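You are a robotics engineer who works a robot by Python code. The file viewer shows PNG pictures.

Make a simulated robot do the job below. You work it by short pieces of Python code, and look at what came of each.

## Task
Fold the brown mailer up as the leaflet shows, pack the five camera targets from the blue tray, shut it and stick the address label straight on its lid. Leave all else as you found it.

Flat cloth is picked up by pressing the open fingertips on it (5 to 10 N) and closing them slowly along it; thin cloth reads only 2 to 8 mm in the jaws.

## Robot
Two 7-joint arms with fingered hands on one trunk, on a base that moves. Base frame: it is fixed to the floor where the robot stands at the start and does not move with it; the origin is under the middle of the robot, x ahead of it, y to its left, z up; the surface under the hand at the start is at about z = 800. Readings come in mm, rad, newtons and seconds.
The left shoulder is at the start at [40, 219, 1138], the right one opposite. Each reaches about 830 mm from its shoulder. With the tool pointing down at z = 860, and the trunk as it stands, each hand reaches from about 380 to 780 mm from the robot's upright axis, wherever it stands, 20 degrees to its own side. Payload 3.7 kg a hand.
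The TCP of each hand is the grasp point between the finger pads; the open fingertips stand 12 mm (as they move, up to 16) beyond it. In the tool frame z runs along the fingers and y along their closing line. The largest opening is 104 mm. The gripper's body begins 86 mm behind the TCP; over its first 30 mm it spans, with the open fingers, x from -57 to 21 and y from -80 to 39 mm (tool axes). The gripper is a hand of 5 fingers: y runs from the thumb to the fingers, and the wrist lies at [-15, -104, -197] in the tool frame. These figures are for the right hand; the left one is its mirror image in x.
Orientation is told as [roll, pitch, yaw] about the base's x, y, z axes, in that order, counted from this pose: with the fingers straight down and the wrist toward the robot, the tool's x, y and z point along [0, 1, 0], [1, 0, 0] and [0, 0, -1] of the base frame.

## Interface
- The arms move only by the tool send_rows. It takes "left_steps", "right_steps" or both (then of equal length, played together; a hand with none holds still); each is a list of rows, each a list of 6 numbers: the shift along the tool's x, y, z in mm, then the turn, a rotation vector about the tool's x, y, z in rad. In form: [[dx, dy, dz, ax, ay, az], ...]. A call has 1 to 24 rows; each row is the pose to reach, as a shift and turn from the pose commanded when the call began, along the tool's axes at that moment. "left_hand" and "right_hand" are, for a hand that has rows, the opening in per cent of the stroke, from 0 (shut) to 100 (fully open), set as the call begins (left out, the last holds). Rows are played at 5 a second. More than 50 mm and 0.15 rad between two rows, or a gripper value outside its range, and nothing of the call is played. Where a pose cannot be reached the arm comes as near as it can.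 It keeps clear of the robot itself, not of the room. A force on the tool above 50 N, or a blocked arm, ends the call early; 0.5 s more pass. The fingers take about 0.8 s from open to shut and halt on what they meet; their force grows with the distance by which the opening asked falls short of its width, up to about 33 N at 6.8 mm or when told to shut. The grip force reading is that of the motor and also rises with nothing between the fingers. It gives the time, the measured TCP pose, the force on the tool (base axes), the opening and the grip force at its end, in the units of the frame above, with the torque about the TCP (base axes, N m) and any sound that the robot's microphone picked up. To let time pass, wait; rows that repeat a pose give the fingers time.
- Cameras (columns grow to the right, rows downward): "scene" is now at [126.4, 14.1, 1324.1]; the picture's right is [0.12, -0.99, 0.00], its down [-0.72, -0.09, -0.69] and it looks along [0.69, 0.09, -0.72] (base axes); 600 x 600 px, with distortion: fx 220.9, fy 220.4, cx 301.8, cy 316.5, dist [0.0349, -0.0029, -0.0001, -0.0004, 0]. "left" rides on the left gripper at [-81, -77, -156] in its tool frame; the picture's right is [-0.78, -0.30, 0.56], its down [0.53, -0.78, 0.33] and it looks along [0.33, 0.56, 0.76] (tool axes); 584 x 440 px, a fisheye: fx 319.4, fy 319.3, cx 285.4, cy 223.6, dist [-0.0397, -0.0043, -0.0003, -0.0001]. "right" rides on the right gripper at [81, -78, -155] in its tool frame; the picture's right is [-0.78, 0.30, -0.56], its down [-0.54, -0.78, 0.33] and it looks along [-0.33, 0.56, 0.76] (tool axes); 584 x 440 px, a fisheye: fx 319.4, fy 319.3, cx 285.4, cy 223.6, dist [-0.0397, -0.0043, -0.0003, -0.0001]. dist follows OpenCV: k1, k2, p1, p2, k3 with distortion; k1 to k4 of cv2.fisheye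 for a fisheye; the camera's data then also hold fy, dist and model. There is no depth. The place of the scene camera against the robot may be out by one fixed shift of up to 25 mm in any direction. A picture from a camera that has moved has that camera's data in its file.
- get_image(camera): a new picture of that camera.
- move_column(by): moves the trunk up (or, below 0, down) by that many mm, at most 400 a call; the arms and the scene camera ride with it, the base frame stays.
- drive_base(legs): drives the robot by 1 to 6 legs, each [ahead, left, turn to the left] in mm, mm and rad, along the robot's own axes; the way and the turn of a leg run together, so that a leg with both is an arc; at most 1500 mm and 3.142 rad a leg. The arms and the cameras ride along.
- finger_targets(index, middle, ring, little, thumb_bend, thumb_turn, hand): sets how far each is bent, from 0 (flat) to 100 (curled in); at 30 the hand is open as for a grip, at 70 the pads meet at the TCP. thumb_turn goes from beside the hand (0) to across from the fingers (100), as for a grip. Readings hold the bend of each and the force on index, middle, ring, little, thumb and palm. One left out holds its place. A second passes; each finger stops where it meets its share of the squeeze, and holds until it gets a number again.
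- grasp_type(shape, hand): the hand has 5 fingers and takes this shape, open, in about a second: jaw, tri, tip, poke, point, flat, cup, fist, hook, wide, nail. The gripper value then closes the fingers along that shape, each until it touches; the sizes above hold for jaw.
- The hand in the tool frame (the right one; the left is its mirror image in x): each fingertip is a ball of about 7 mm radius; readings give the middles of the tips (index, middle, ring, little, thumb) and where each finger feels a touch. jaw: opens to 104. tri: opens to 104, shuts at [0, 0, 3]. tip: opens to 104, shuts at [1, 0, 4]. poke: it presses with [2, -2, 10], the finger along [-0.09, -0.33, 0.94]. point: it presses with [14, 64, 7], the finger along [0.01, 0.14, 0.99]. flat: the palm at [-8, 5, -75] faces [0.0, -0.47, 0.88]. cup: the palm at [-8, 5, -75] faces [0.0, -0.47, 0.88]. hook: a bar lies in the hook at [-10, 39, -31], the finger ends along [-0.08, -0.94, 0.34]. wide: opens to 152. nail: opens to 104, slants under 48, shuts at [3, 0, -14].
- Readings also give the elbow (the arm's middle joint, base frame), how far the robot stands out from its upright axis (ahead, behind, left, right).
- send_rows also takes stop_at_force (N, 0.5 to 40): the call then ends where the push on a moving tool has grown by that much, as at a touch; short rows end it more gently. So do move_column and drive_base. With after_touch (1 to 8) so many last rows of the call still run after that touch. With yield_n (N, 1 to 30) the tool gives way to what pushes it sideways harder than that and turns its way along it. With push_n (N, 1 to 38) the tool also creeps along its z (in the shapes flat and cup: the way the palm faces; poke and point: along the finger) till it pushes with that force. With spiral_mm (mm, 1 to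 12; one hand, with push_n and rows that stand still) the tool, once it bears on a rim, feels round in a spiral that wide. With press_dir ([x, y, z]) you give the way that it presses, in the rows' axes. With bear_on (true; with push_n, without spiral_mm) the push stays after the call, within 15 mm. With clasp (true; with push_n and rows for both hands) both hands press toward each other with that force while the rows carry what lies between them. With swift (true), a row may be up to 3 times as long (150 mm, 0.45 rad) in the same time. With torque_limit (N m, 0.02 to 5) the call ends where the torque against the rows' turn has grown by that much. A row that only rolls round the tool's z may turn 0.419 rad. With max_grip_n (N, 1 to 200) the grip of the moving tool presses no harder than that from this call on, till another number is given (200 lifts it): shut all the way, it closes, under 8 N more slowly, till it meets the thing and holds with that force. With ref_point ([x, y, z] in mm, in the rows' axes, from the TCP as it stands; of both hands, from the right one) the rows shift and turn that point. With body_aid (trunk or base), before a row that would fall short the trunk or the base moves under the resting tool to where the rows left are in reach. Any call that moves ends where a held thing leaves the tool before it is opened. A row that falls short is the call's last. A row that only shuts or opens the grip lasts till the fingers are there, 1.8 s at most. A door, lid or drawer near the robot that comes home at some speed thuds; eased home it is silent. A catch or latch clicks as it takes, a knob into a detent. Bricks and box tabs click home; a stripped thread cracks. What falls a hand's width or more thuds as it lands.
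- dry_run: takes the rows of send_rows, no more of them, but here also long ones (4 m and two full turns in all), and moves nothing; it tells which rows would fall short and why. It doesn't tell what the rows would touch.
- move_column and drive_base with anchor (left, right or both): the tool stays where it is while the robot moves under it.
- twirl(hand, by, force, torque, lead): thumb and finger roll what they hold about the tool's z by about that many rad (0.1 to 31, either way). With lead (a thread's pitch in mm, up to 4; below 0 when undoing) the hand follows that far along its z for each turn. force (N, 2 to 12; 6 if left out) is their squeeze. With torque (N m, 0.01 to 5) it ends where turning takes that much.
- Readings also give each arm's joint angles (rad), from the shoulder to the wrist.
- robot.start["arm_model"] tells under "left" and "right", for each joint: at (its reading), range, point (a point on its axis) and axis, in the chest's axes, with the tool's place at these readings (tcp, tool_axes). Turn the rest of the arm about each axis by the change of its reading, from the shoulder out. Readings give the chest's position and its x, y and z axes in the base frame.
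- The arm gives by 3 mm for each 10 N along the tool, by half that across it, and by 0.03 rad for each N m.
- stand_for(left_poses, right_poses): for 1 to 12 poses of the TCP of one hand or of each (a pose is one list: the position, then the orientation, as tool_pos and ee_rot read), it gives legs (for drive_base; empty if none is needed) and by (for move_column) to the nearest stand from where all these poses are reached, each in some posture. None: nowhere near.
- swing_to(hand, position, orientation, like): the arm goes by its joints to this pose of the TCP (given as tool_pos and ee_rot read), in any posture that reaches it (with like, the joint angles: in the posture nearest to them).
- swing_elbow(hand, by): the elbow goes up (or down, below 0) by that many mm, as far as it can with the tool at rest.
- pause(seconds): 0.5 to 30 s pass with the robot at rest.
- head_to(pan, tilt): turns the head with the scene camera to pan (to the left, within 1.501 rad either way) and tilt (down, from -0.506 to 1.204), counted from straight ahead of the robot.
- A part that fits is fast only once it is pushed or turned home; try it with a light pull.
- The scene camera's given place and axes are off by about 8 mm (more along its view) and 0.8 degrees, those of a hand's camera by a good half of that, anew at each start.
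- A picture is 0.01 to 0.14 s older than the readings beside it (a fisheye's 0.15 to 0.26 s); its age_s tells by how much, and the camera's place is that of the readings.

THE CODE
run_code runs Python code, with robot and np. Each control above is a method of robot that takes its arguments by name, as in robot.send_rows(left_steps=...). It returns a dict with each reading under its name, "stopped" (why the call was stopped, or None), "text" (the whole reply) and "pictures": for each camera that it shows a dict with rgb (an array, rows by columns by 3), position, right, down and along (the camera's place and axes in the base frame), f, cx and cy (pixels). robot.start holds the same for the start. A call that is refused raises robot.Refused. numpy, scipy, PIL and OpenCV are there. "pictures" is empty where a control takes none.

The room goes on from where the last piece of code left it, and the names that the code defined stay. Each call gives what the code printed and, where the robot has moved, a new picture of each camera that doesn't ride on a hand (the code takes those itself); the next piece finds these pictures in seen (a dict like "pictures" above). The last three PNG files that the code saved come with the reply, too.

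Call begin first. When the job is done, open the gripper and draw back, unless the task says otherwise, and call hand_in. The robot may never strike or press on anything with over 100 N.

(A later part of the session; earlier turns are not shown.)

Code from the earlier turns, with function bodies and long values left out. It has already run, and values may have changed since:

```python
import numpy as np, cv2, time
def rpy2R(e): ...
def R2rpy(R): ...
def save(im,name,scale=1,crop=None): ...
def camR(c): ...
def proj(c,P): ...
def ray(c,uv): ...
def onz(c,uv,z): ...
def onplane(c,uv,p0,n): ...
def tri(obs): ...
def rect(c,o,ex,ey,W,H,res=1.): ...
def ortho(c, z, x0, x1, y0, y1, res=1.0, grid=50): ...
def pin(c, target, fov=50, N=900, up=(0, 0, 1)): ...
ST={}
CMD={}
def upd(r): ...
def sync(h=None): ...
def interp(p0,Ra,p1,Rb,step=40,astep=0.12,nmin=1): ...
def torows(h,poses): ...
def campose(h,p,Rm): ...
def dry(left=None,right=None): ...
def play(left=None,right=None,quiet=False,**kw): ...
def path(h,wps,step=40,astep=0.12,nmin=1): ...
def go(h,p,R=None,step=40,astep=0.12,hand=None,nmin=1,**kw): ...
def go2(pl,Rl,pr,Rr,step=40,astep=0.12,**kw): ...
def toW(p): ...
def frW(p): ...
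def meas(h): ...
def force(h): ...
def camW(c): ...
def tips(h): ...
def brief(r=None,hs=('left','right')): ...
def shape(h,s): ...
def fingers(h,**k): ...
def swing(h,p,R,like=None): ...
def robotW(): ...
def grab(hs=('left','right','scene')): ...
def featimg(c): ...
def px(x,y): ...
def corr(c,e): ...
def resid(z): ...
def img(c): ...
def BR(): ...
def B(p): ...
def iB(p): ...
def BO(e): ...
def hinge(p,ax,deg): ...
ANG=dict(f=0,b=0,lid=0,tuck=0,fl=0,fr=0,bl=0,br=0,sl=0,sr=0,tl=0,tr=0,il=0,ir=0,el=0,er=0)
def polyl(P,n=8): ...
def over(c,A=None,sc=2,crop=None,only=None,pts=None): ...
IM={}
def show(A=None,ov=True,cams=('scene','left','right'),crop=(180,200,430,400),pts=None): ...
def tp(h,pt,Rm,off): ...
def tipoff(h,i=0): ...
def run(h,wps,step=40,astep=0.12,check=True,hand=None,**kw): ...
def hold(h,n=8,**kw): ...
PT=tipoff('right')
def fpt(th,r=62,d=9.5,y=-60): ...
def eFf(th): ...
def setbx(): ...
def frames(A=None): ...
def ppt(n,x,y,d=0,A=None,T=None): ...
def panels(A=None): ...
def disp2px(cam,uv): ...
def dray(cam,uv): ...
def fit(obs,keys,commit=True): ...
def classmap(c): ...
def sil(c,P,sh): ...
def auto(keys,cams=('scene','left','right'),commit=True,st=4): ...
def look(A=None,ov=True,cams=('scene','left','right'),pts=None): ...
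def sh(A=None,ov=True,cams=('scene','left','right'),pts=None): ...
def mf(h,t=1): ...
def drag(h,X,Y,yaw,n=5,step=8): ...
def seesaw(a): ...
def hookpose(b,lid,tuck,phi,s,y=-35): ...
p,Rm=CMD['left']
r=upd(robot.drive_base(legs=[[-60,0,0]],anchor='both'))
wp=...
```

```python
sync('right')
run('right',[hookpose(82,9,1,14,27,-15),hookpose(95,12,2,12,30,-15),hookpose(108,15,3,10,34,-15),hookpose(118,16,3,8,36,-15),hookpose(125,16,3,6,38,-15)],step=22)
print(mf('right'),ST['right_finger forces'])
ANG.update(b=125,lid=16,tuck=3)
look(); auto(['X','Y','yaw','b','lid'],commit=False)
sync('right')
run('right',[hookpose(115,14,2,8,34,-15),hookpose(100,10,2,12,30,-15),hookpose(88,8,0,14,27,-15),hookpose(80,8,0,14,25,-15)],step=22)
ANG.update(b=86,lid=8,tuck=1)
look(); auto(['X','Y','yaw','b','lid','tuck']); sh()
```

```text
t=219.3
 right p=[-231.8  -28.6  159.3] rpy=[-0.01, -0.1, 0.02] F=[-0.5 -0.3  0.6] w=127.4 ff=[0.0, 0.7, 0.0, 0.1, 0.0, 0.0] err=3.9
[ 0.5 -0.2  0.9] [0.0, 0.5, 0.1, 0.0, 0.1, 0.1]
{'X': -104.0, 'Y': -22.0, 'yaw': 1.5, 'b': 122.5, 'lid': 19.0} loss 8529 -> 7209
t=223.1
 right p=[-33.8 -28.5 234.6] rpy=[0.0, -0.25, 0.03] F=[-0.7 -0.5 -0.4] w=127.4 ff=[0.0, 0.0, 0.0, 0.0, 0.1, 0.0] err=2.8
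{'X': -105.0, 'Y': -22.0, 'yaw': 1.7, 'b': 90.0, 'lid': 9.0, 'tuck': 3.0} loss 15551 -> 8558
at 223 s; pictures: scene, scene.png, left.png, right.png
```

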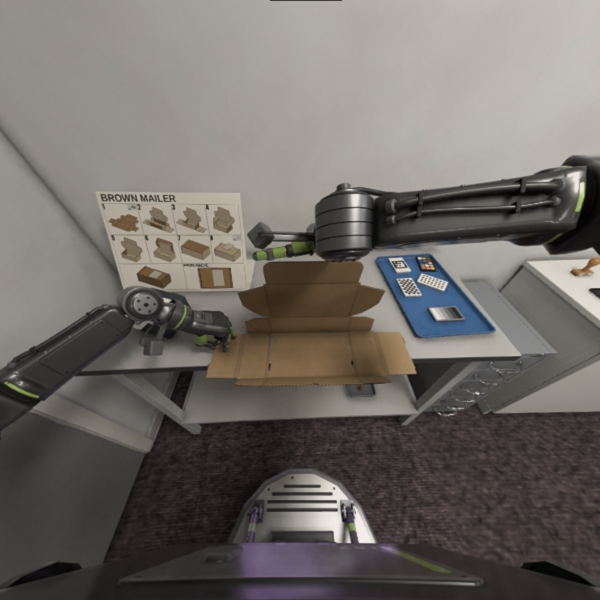

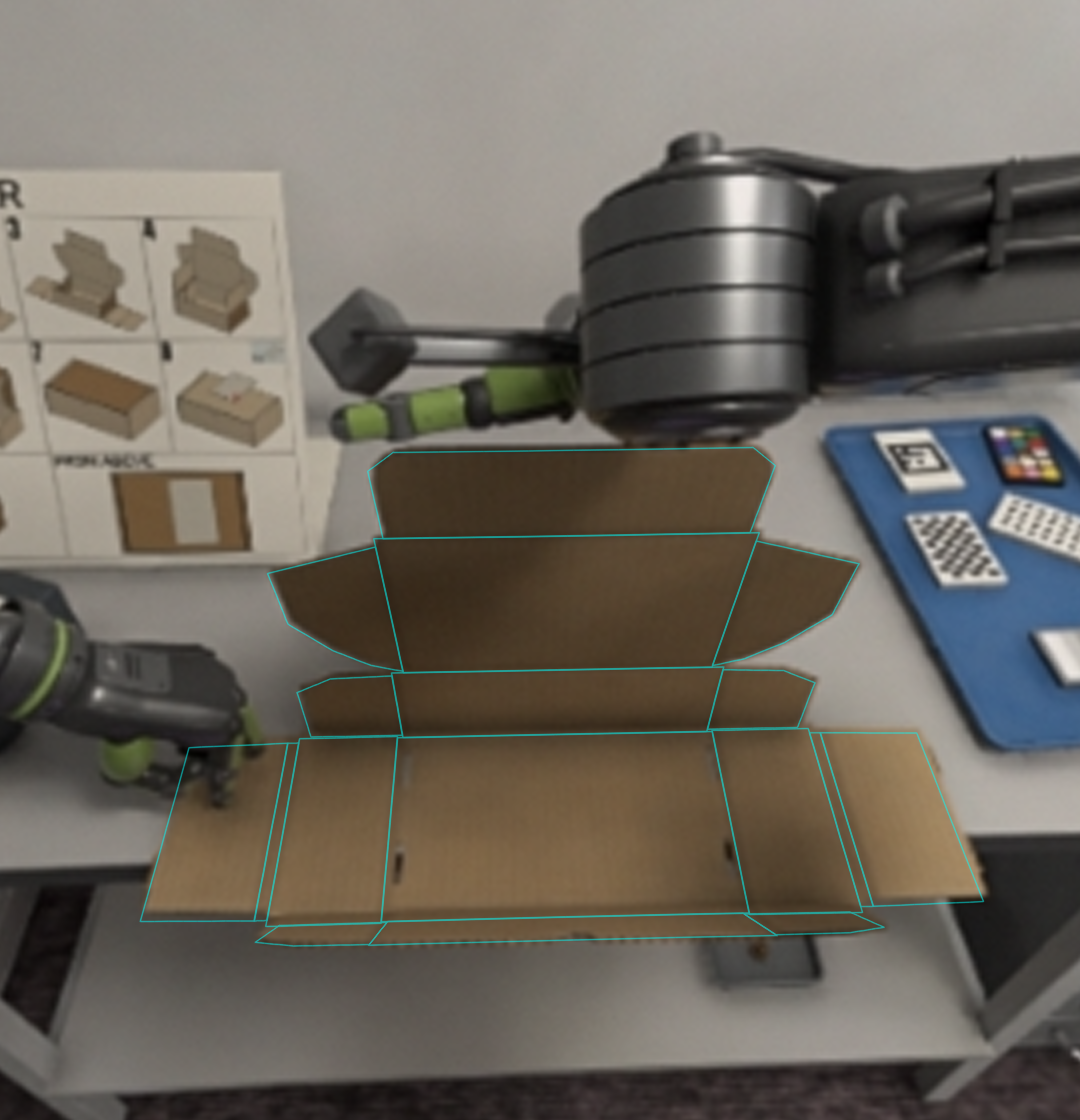

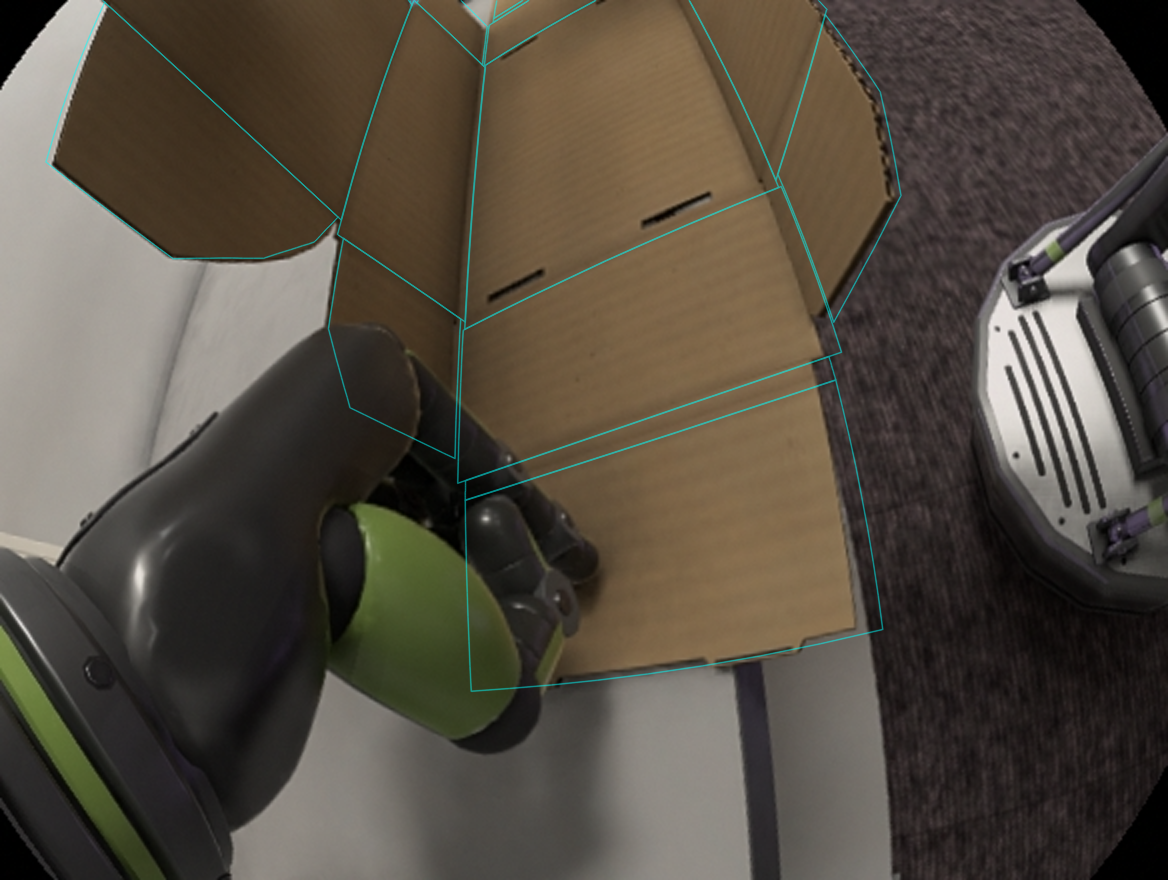

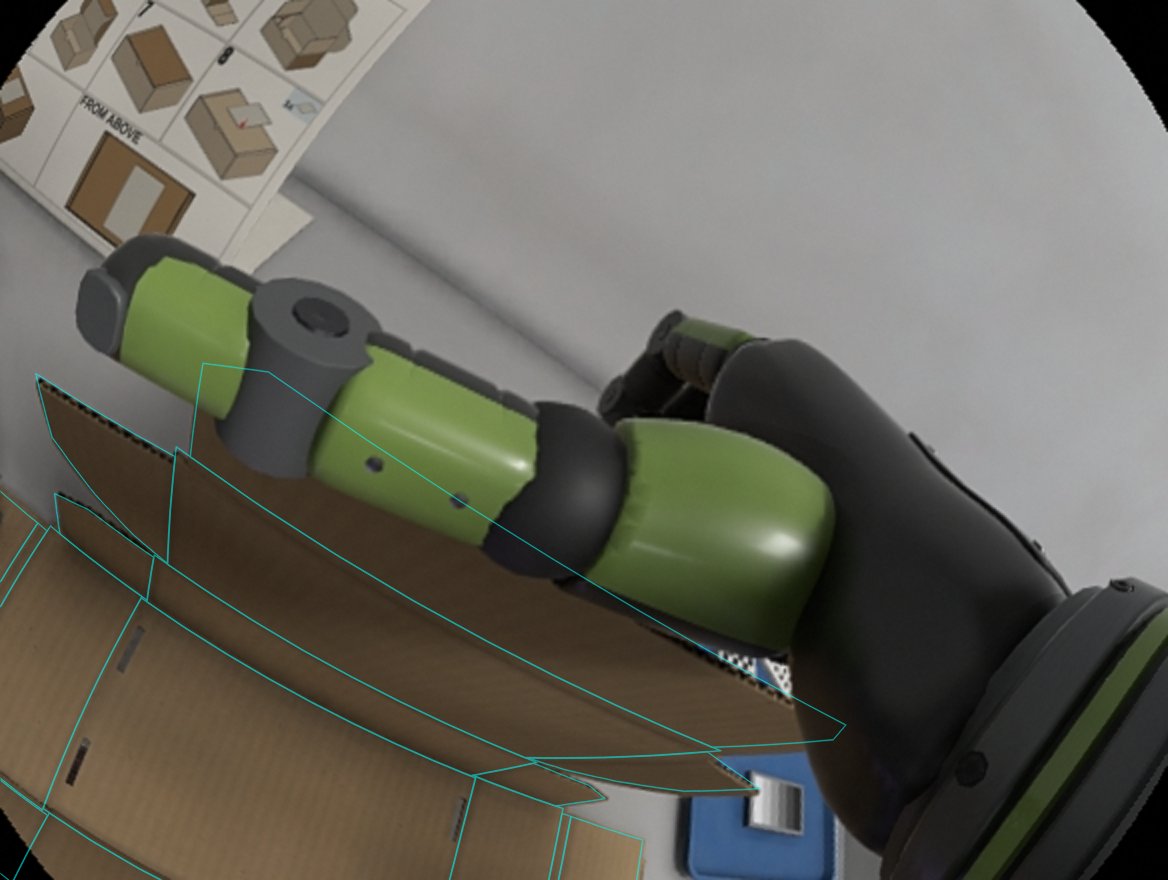

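```python
lib7=r'''
def classmap(c):
    o=cv2.GaussianBlur(c['rgb'].astype(np.float32),(0,0),0.6); s=o.sum(2)+1
    br=np.clip(((o[...,0]-o[...,2])/s-0.04)/0.11,0,1)
    g=o.mean(2)
    ob=cv2.GaussianBlur(o,(0,0),1.5); gb=ob.mean(2)
    floor=(gb>38)&(gb<95)&((ob[...,0]-ob[...,1])/gb>0.09)&((ob[...,2]-ob[...,1])/gb>-0.03)&(ob[...,0]>ob[...,2]+2)
    floor=cv2.morphologyEx(floor.astype(np.uint8),cv2.MORPH_OPEN,np.ones((7,7),np.uint8))
    floor=cv2.dilate(floor,np.ones((7,7),np.uint8))>0
    known=((((g>95)&(br<0.99))|((br>0.6)&(g>30)))&(o[...,1]<o[...,0]+4))|((o[...,2]>o[...,0]+30))|floor
    known=cv2.erode(known.astype(np.uint8),np.ones((3,3),np.uint8))
    lf=np.array([[150,186,0],[150,600,0],[330,600,290],[330,186,290]],float)
    m=np.zeros(g.shape,np.uint8); uv=proj(c,polyl(lf)); 
    if np.abs(uv).max()<5000: cv2.fillPoly(m,[uv.astype(np.int32)],1); known[(m>0)&(br>0.3)]=0
    return br,known.astype(np.float32)
def auto(keys,cams=('scene','left','right'),commit=True,st=4):
    CM={c:classmap(IM[c]) for c in cams}
    def loss(z):
        P=panels(dict(zip(keys,z))); t=0
        for c in cams:
            br,k=CM[c]; t+=(np.abs(sil(IM[c],P,br.shape)-br)*k).sum()*(4 if c=='scene' else 1)
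        return t
    z=np.array([ANG[k] for k in keys],float); best=loss(z); l0=best
    sc=np.array([0.4 if k in('yaw','pitch','roll') else 1 for k in keys]); n=len(z)
    D=[np.eye(n)[i]*sc[i] for i in range(n)]
    def dd(d):
        if all(k in keys for k in d): D.append(np.array([d.get(k,0) for k in keys],float))
    dd(dict(b=1,lid=-1.4)); dd(dict(X=1,b=0.7,lid=-0.7)); dd(dict(X=1,b=0.3)); dd(dict(X=1,f=-0.8)); dd(dict(X=1,yaw=0.3)); dd(dict(X=1,yaw=-0.3)); dd(dict(lid=1,tuck=-3))
    for s in 'lr': dd({'s'+s:1,'t'+s:-2})
    while st>0.3:
        imp=False
        for d in D:
            for sg in(1,-1):
                while True:
                    y=z+sg*st*d; l=loss(y)
                    if l<best-0.5: z,best,imp=y,l,True
                    else: break
        if not imp: st/=2
    d={k:round(float(x),1) for k,x in zip(keys,z)}; print(d,'loss %.0f -> %.0f'%(l0,best))
    if commit: ANG.update(d); setbx()
    return d
'''
open('lib7.py','w').write(lib7); exec(lib7)
auto(['X','Y','yaw','b','lid','tuck','f'])
sync('right'); p,Rm=CMD['right']
KN=[-10,62,-25]
def backpush(b,d=9): return tp('right',ppt('tuck',325,-10,d,dict(b=b,lid=6)),BO([0,0,0]),KN)
q=backpush(ANG['b']+10)
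run('right',[(p+[0,0,75],Rm),(q[0]+[0,0,85],q[1]),q],step=30,quiet=True)
run('right',[backpush(b) for b in (90,82,74,68)],step=15); print(mf('right'),ST['right_finger forces'])
look(dict(b=68,lid=5)); A0=dict(ANG); ANG.update(b=68,lid=5); auto(['b','lid']); ANG.update(A0)
run('right',[backpush(b) for b in (76,84,92,100)],step=15,quiet=True)
look(); auto(['X','Y','yaw','b','lid','tuck','f']); sh()
```

```text
{'X': -101.0, 'Y': -22.5, 'yaw': 1.4, 'b': 92.8, 'lid': 7.2, 'tuck': -0.5, 'f': 51.5} loss 38375 -> 37449
t=229.4
 right p=[-22.7 -20.5 219.1] rpy=[0.01, 0.0, 0.02] F=[ 0.3  0.2 -1.1] w=127.4 ff=[0.0, 0.0, 0.1, 0.1, 0.1, 0.0] err=1.1
[-0.   0.2  0.1] [0.0, 0.1, 0.0, 0.2, 0.1, 0.1]
{'b': 68.0, 'lid': 3.2} loss 41801 -> 41296
{'X': -101.0, 'Y': -23.5, 'yaw': 1.4, 'b': 73.8, 'lid': 7.4, 'tuck': -1.5, 'f': 50.0} loss 64629 -> 39931
at 233 s; pictures: scene, scene.png, left.png, right.png
```

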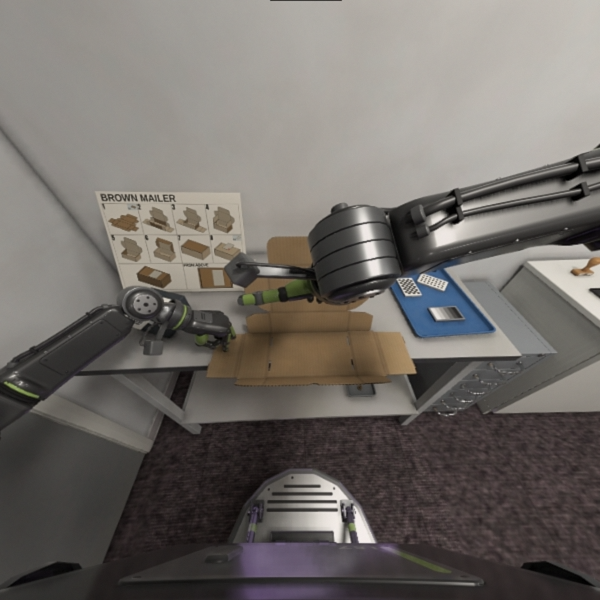

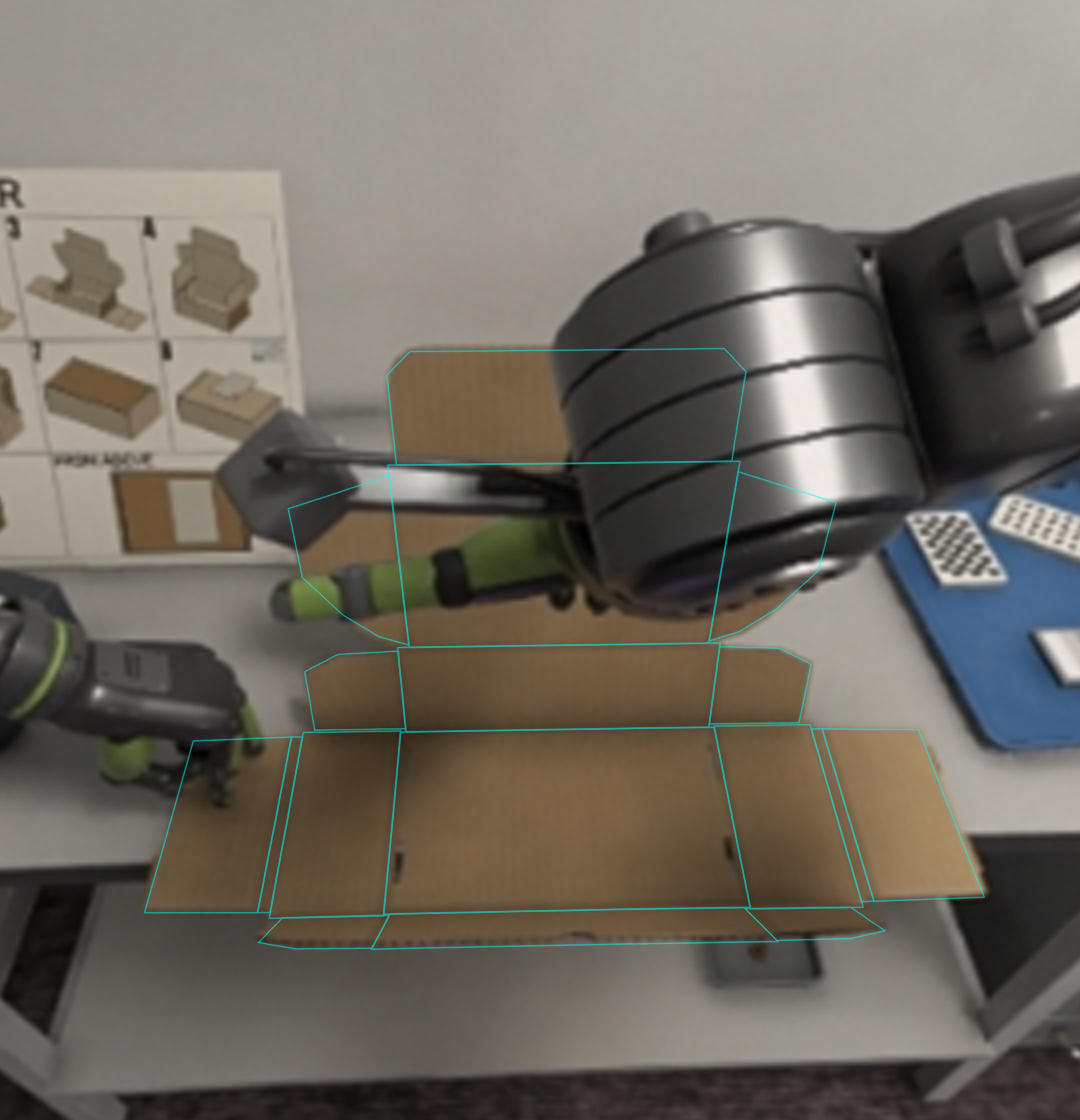

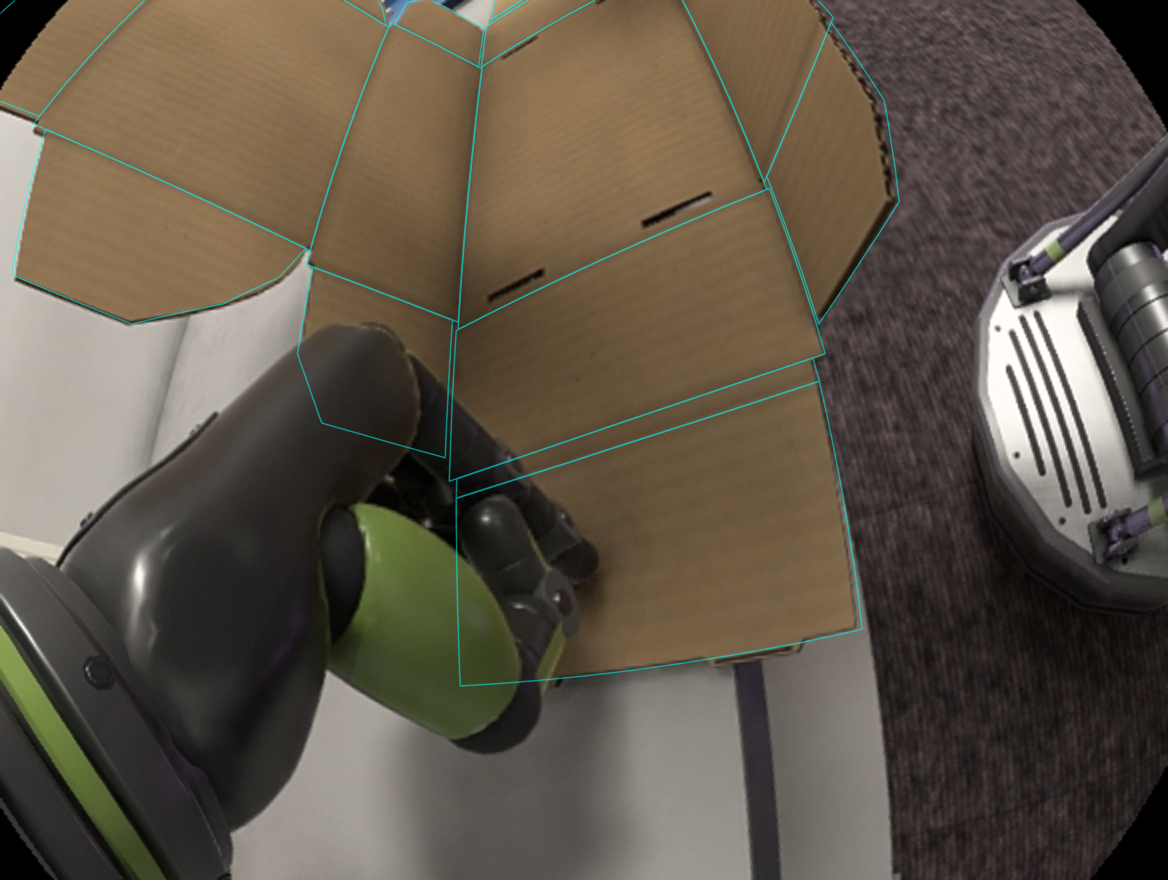

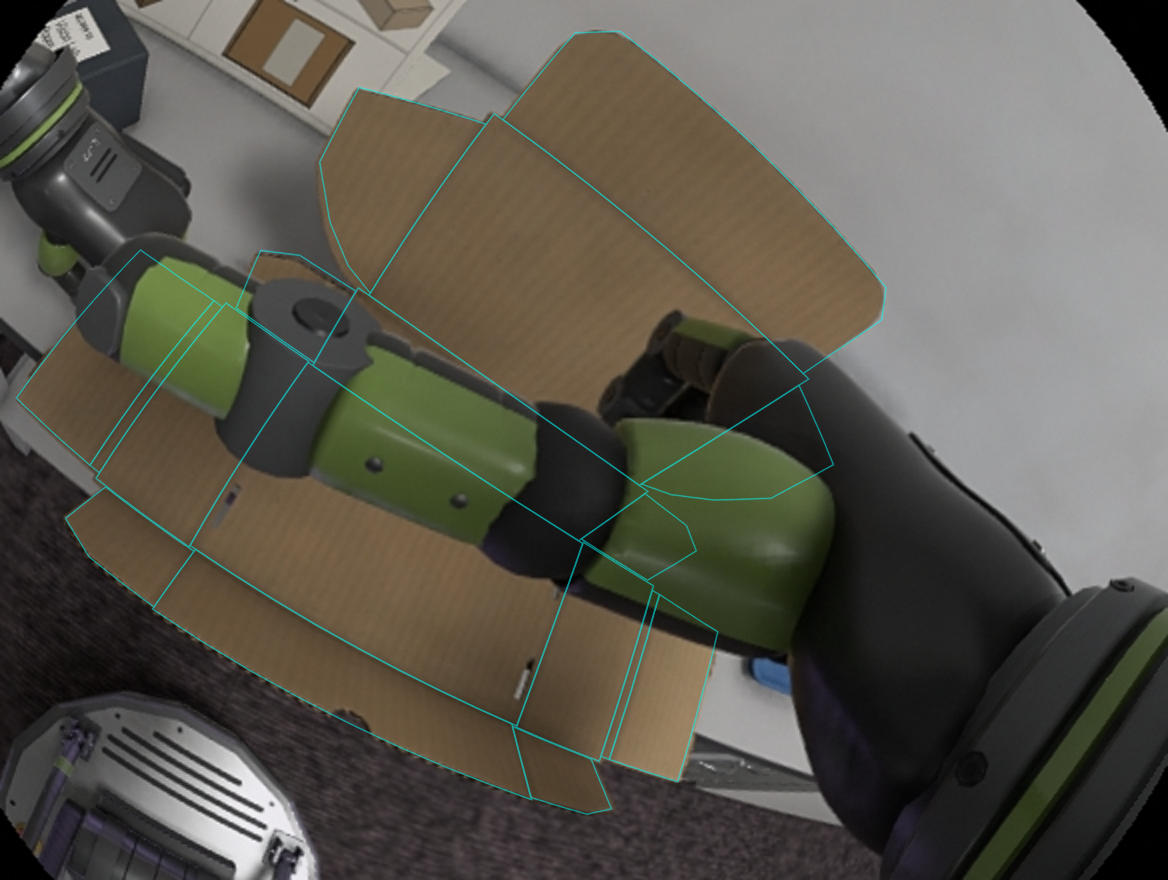

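```python
sync(); p,Rm=CMD['right']
run('right',[(p+[-60,-120,0],rpy2R([0,0,0.4])),([-230,-220,150],[0,-0.4,0.8])],quiet=True)
shape('right','point')
p,Rm=CMD['left']
run('left',[(p+[0,0,60],Rm),(B([0,200,100]),BO([0,0,-1.4])),(B([10,10,100]),BO([0,0,-1.4])),(B([15,10,35]),BO([0,0,-1.4]))],quiet=True); sync()
go('left',B([15,10,8]),step=5,stop_at_force=3,quiet=True)
hold('left',20)
PT=tipoff('right'); print(PT)
def fpt(th,r=60,d=10,y=-10):
    return ppt('f',-72-r,y,-d,dict(f=th))
run('right',[tp('right',fpt(35,r=72),eFf(50),PT),tp('right',fpt(40),eFf(50),PT)],step=25,quiet=True)
run('right',[tp('right',fpt(t),eFf(t),PT) for t in (50,60,70,80,90,100,110,118)],step=10)
print(mf('right'),ST['right_finger forces'],iB(tips('right')[0]))
ANG.update(f=118); look(); auto(['X','Y','yaw','b','f']); sh()
```

```text
Traceback (most recent call last):
  File "code30", line 2, in <module>
    run('right',[(p+[-60,-120,0],rpy2R([0,0,0.4])),([-230,-220,150],[0,-0.4,0.8])],quiet=True)
    ~~~^^^^^^^^^^^^^^^^^^^^^^^^^^^^^^^^^^^^^^^^^^^^^^^^^^^^^^^^^^^^^^^^^^^^^^^^^^^^^^^^^^^^^^^
Exception: right hand would fall short: row 4, 5, 6, 7, 8, 9 (row 4: joint 4 at its end (1 is at the shoulder); short by 32.0 mm and 0.087 rad; the last pose is in reach with the trunk moved by 50.0 mm; with body_aid the robot looks for a place from which the rows are in reach)
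at 233 s; pictures: scene
```

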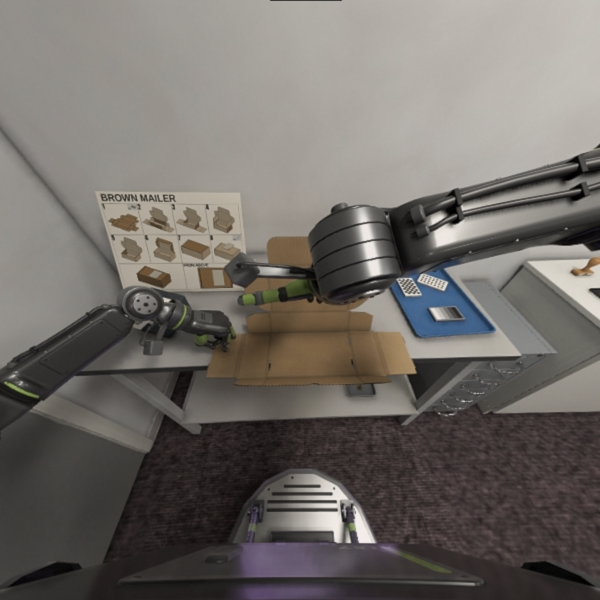

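```python
sync(); p,Rm=CMD['left']
run('left',[(p+[0,0,70],Rm)],quiet=True)
r=upd(robot.drive_base(legs=[[-80,0,0]],anchor='both')); print(r['stopped'],robotW()); sync()
p,Rm=CMD['right']
run('right',[(p+[-20,-120,-30],rpy2R([0,0,0.5])),([-220,-180,130],[0,-0.4,0.8])],quiet=True)
shape('right','point')
run('left',[(B([0,200,100]),BO([0,0,-1.4])),(B([10,10,100]),BO([0,0,-1.4])),(B([15,10,35]),BO([0,0,-1.4]))],quiet=True); sync()
go('left',B([15,10,8]),step=5,stop_at_force=3,quiet=True)
hold('left',20)
PT=tipoff('right'); print(PT)
def fpt(th,r=60,d=10,y=-10):
    return ppt('f',-72-r,y,-d,dict(f=th))
run('right',[tp('right',fpt(35,r=95),eFf(50),PT),tp('right',fpt(35,r=72),eFf(50),PT),tp('right',fpt(40),eFf(50),PT)],step=25,quiet=True)
run('right',[tp('right',fpt(t),eFf(t),PT) for t in (50,60,70,80,90,100,110,118)],step=10)
print(mf('right'),ST['right_finger forces'],iB(tips('right')[0]))
ANG.update(f=118); look(); auto(['X','Y','yaw','b','f']); sh()
```

```text
None [-625.8   -4.9    0. ]
STOPPED: stopped in row 6 (left hand): the force on the tool changed by as much as was asked; the commanded pose now lies on the row's line, as far along as the tool got
t=246.5
 left p=[-84.6 -13.3  12.7] rpy=[0.01, -0.01, -1.37] F=[-0.9 -3.2 17.6] w=0.0 ff=[17.5, 0.1, 0.1, 0.1, 0.1, 0.1] err=0.0
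[14.6 62.6  0.3]
t=253.1
 right p=[-184.2  -83.    31.9] rpy=[-0.01, -0.51, 0.83] F=[-3.7 -1.3 -0.3] w=0.0 ff=[3.3, 0.0, 0.0, 0.1, 0.1, 0.0] err=5.0
[-3.3 -0.5  0.3] [3.1, 0.0, 0.0, 0.1, 0.0, 0.1] [-55.8  -7.3  63.1]
{'X': -102.5, 'Y': -23.5, 'yaw': 1.4, 'b': 73.2, 'f': 111.5} loss 48602 -> 47882
at 254 s; pictures: scene, scene.png, left.png, right.png
```

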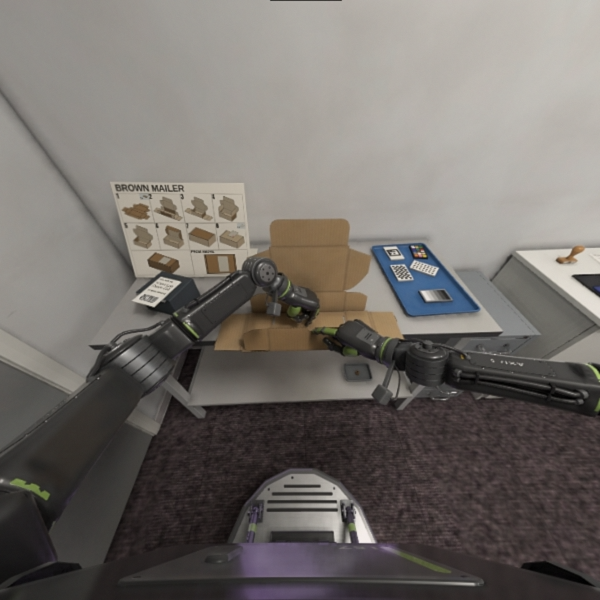

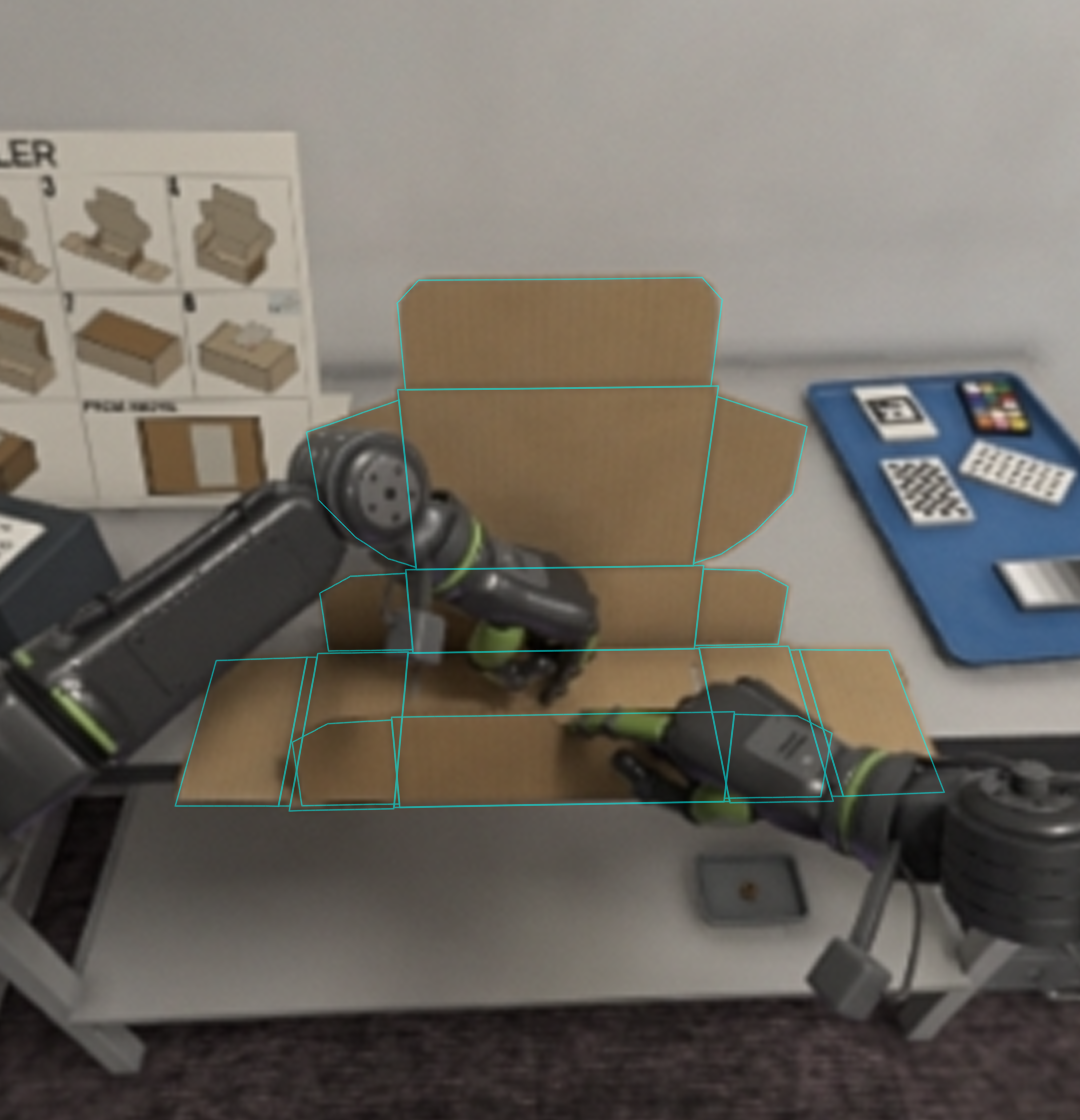

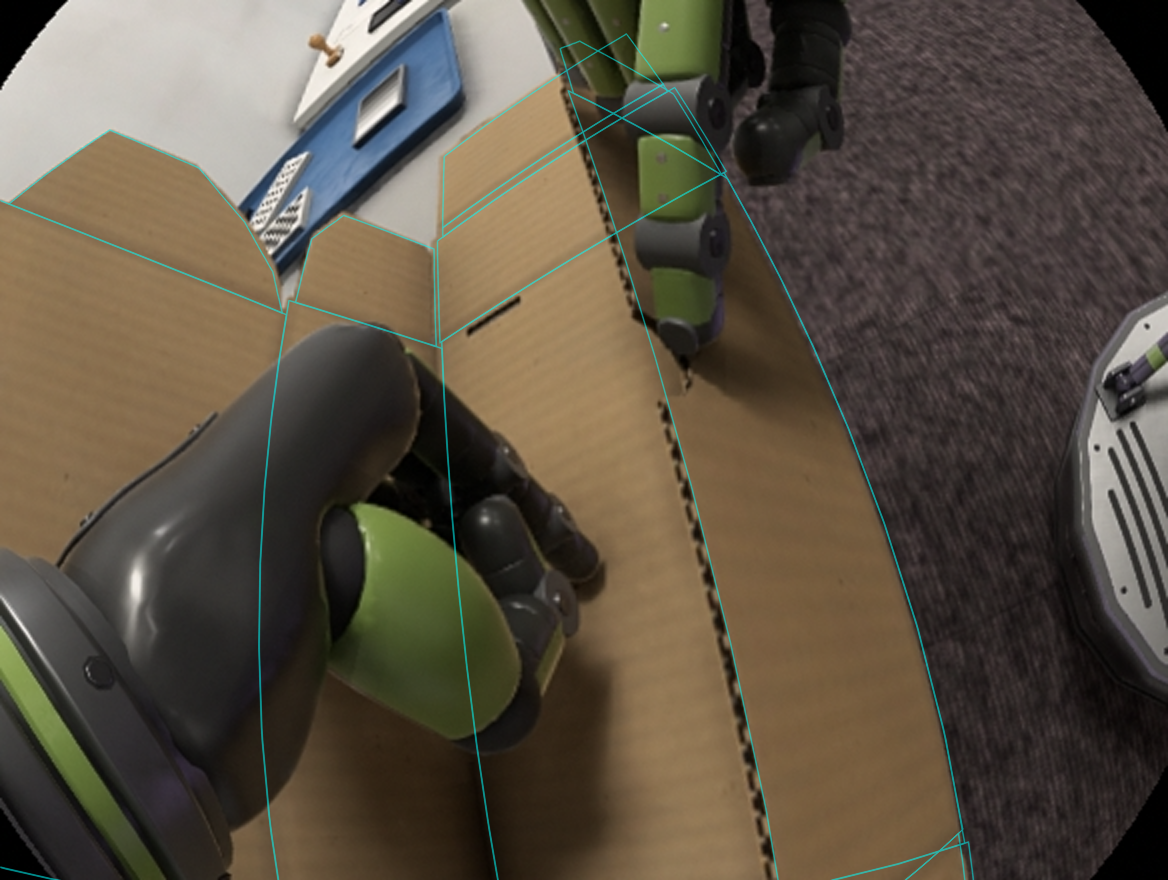

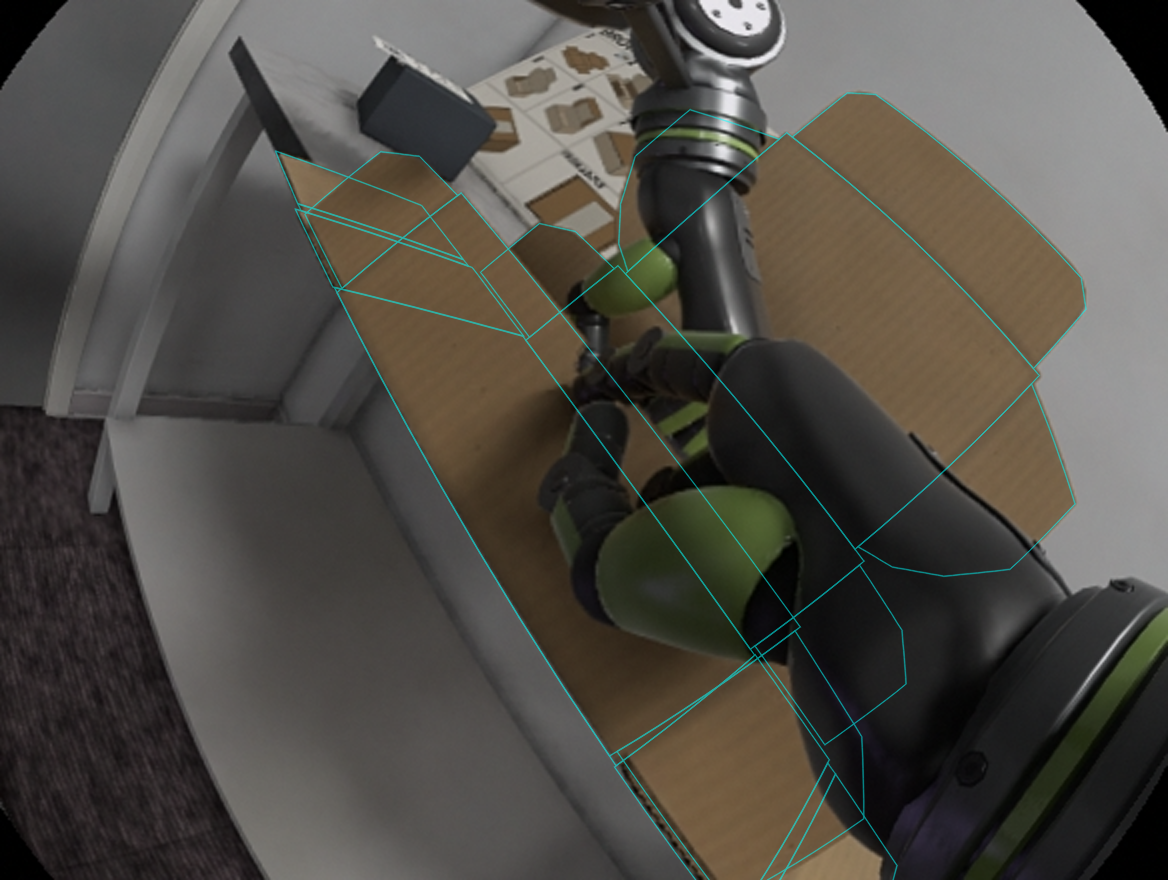

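```python
sync('right')
run('right',[tp('right',fpt(t,y=-10 if t>80 else -28),eFf(100),PT) for t in (105,95,85,72,65)],step=10)
ANG.update(f=80); look(); auto(['X','Y','yaw','b','f']); sh()
```

```text
t=256.6
 right p=[-236.4  -99.8   25.3] rpy=[-0.0, -0.51, 0.84] F=[-2.1  7.2  6.9] w=0.0 ff=[14.8, 0.0, 0.0, 0.1, 0.0, 0.0] err=5.7
{'X': -105.0, 'Y': -26.5, 'yaw': 7.4, 'b': 73.1, 'f': 65.7} loss 78319 -> 42596
at 257 s; pictures: scene, scene.png, left.png, right.png
```

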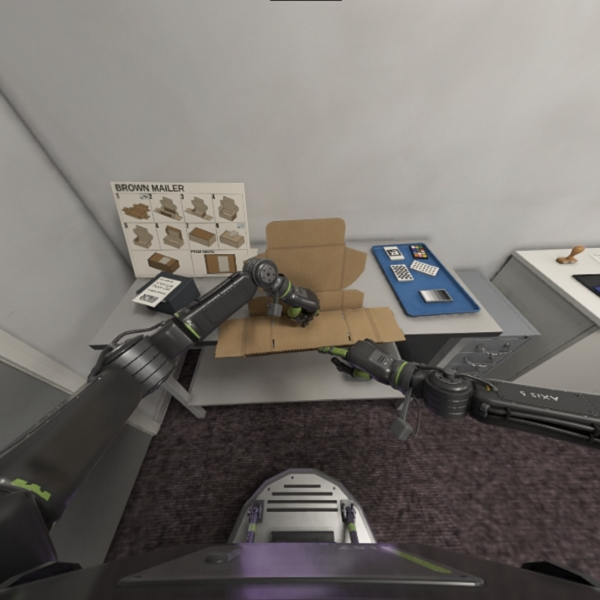

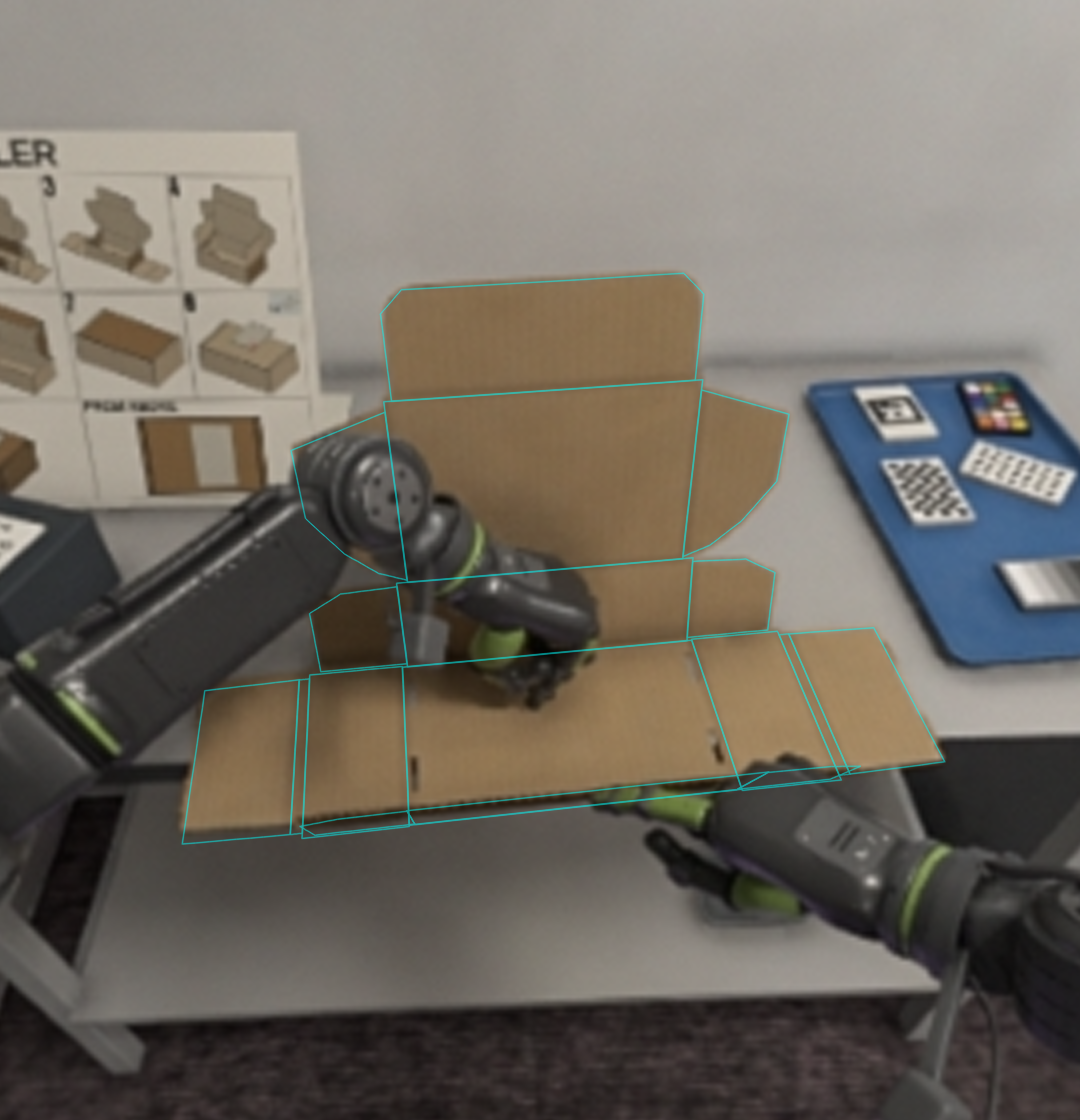

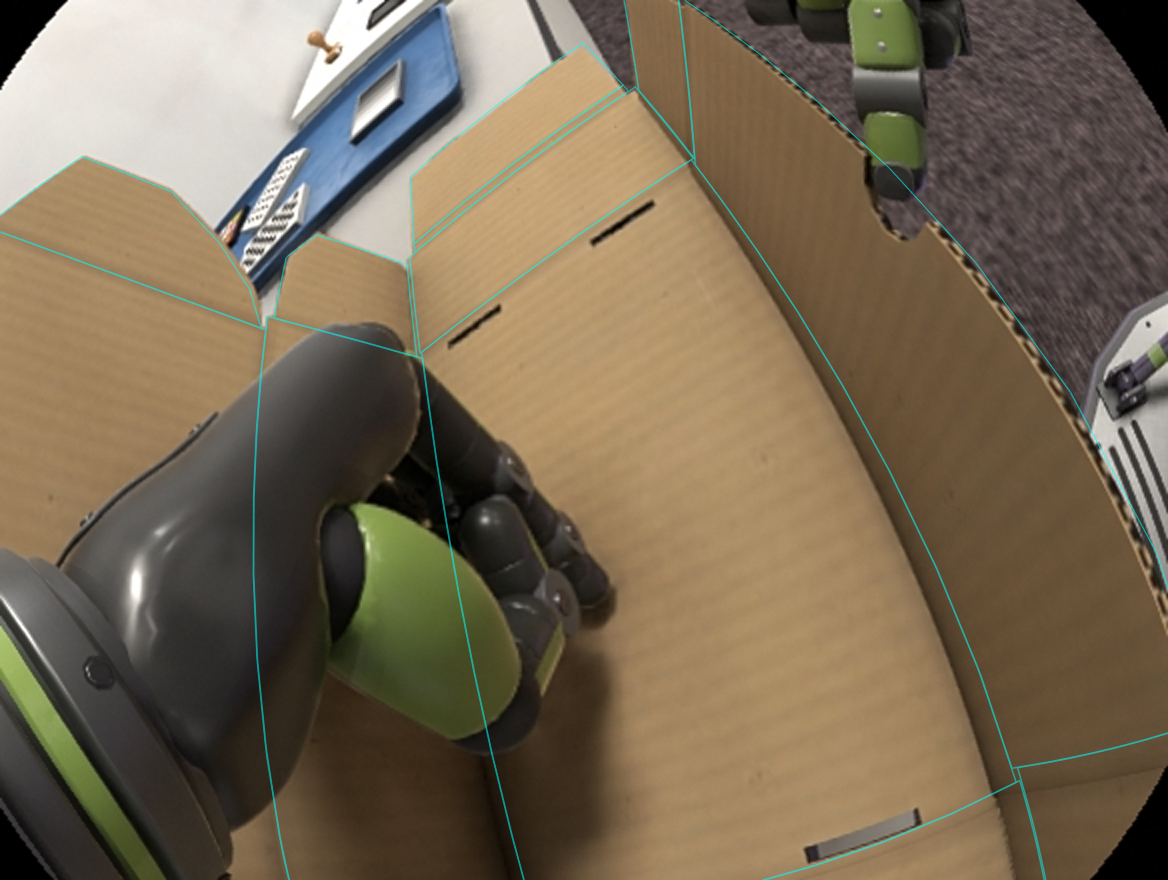

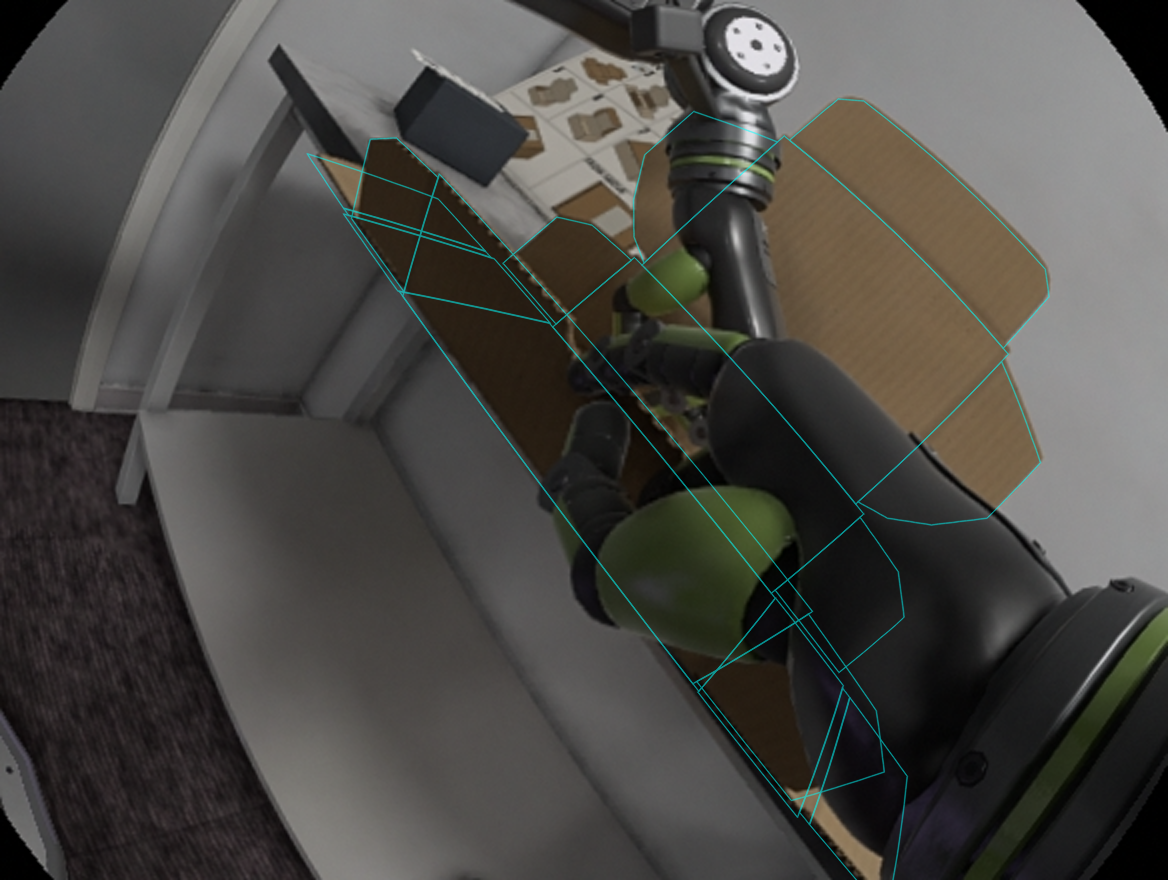

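```python
sync('right'); p,Rm=CMD['right']
run('right',[(p+[-1,5,8],Rm),(p+[-8,8,20],Rm),(p+[-35,0,25],Rm)],step=5)
look(); auto(['X','Y','yaw','b','f']); sh(); brief()
```

```text
t=259.3
 right p=[-267.1 -103.6   46.7] rpy=[0.0, -0.49, 0.81] F=[0.3 0.6 1.4] w=95.8 ff=[0.0, 0.0, 0.0, 0.1, 0.1, 0.0] err=6.8
{'X': -102.0, 'Y': -25.0, 'yaw': 7.6, 'b': 73.6, 'f': 65.9} loss 42770 -> 40309
t=259.3
 left p=[-86.   -9.8  10.6] rpy=[0.01, -0.01, -1.37] F=[-3.1  0.8 22.3] w=0.0 ff=[22.3, 0.0, 0.1, 0.0, 0.1, 0.0] err=4.3
 right p=[-267.1 -103.6   46.7] rpy=[0.0, -0.49, 0.81] F=[0.3 0.6 1.4] w=95.8 ff=[0.0, 0.0, 0.0, 0.1, 0.1, 0.0] err=6.8
at 259 s; pictures: scene, scene.png, left.png, right.png
```

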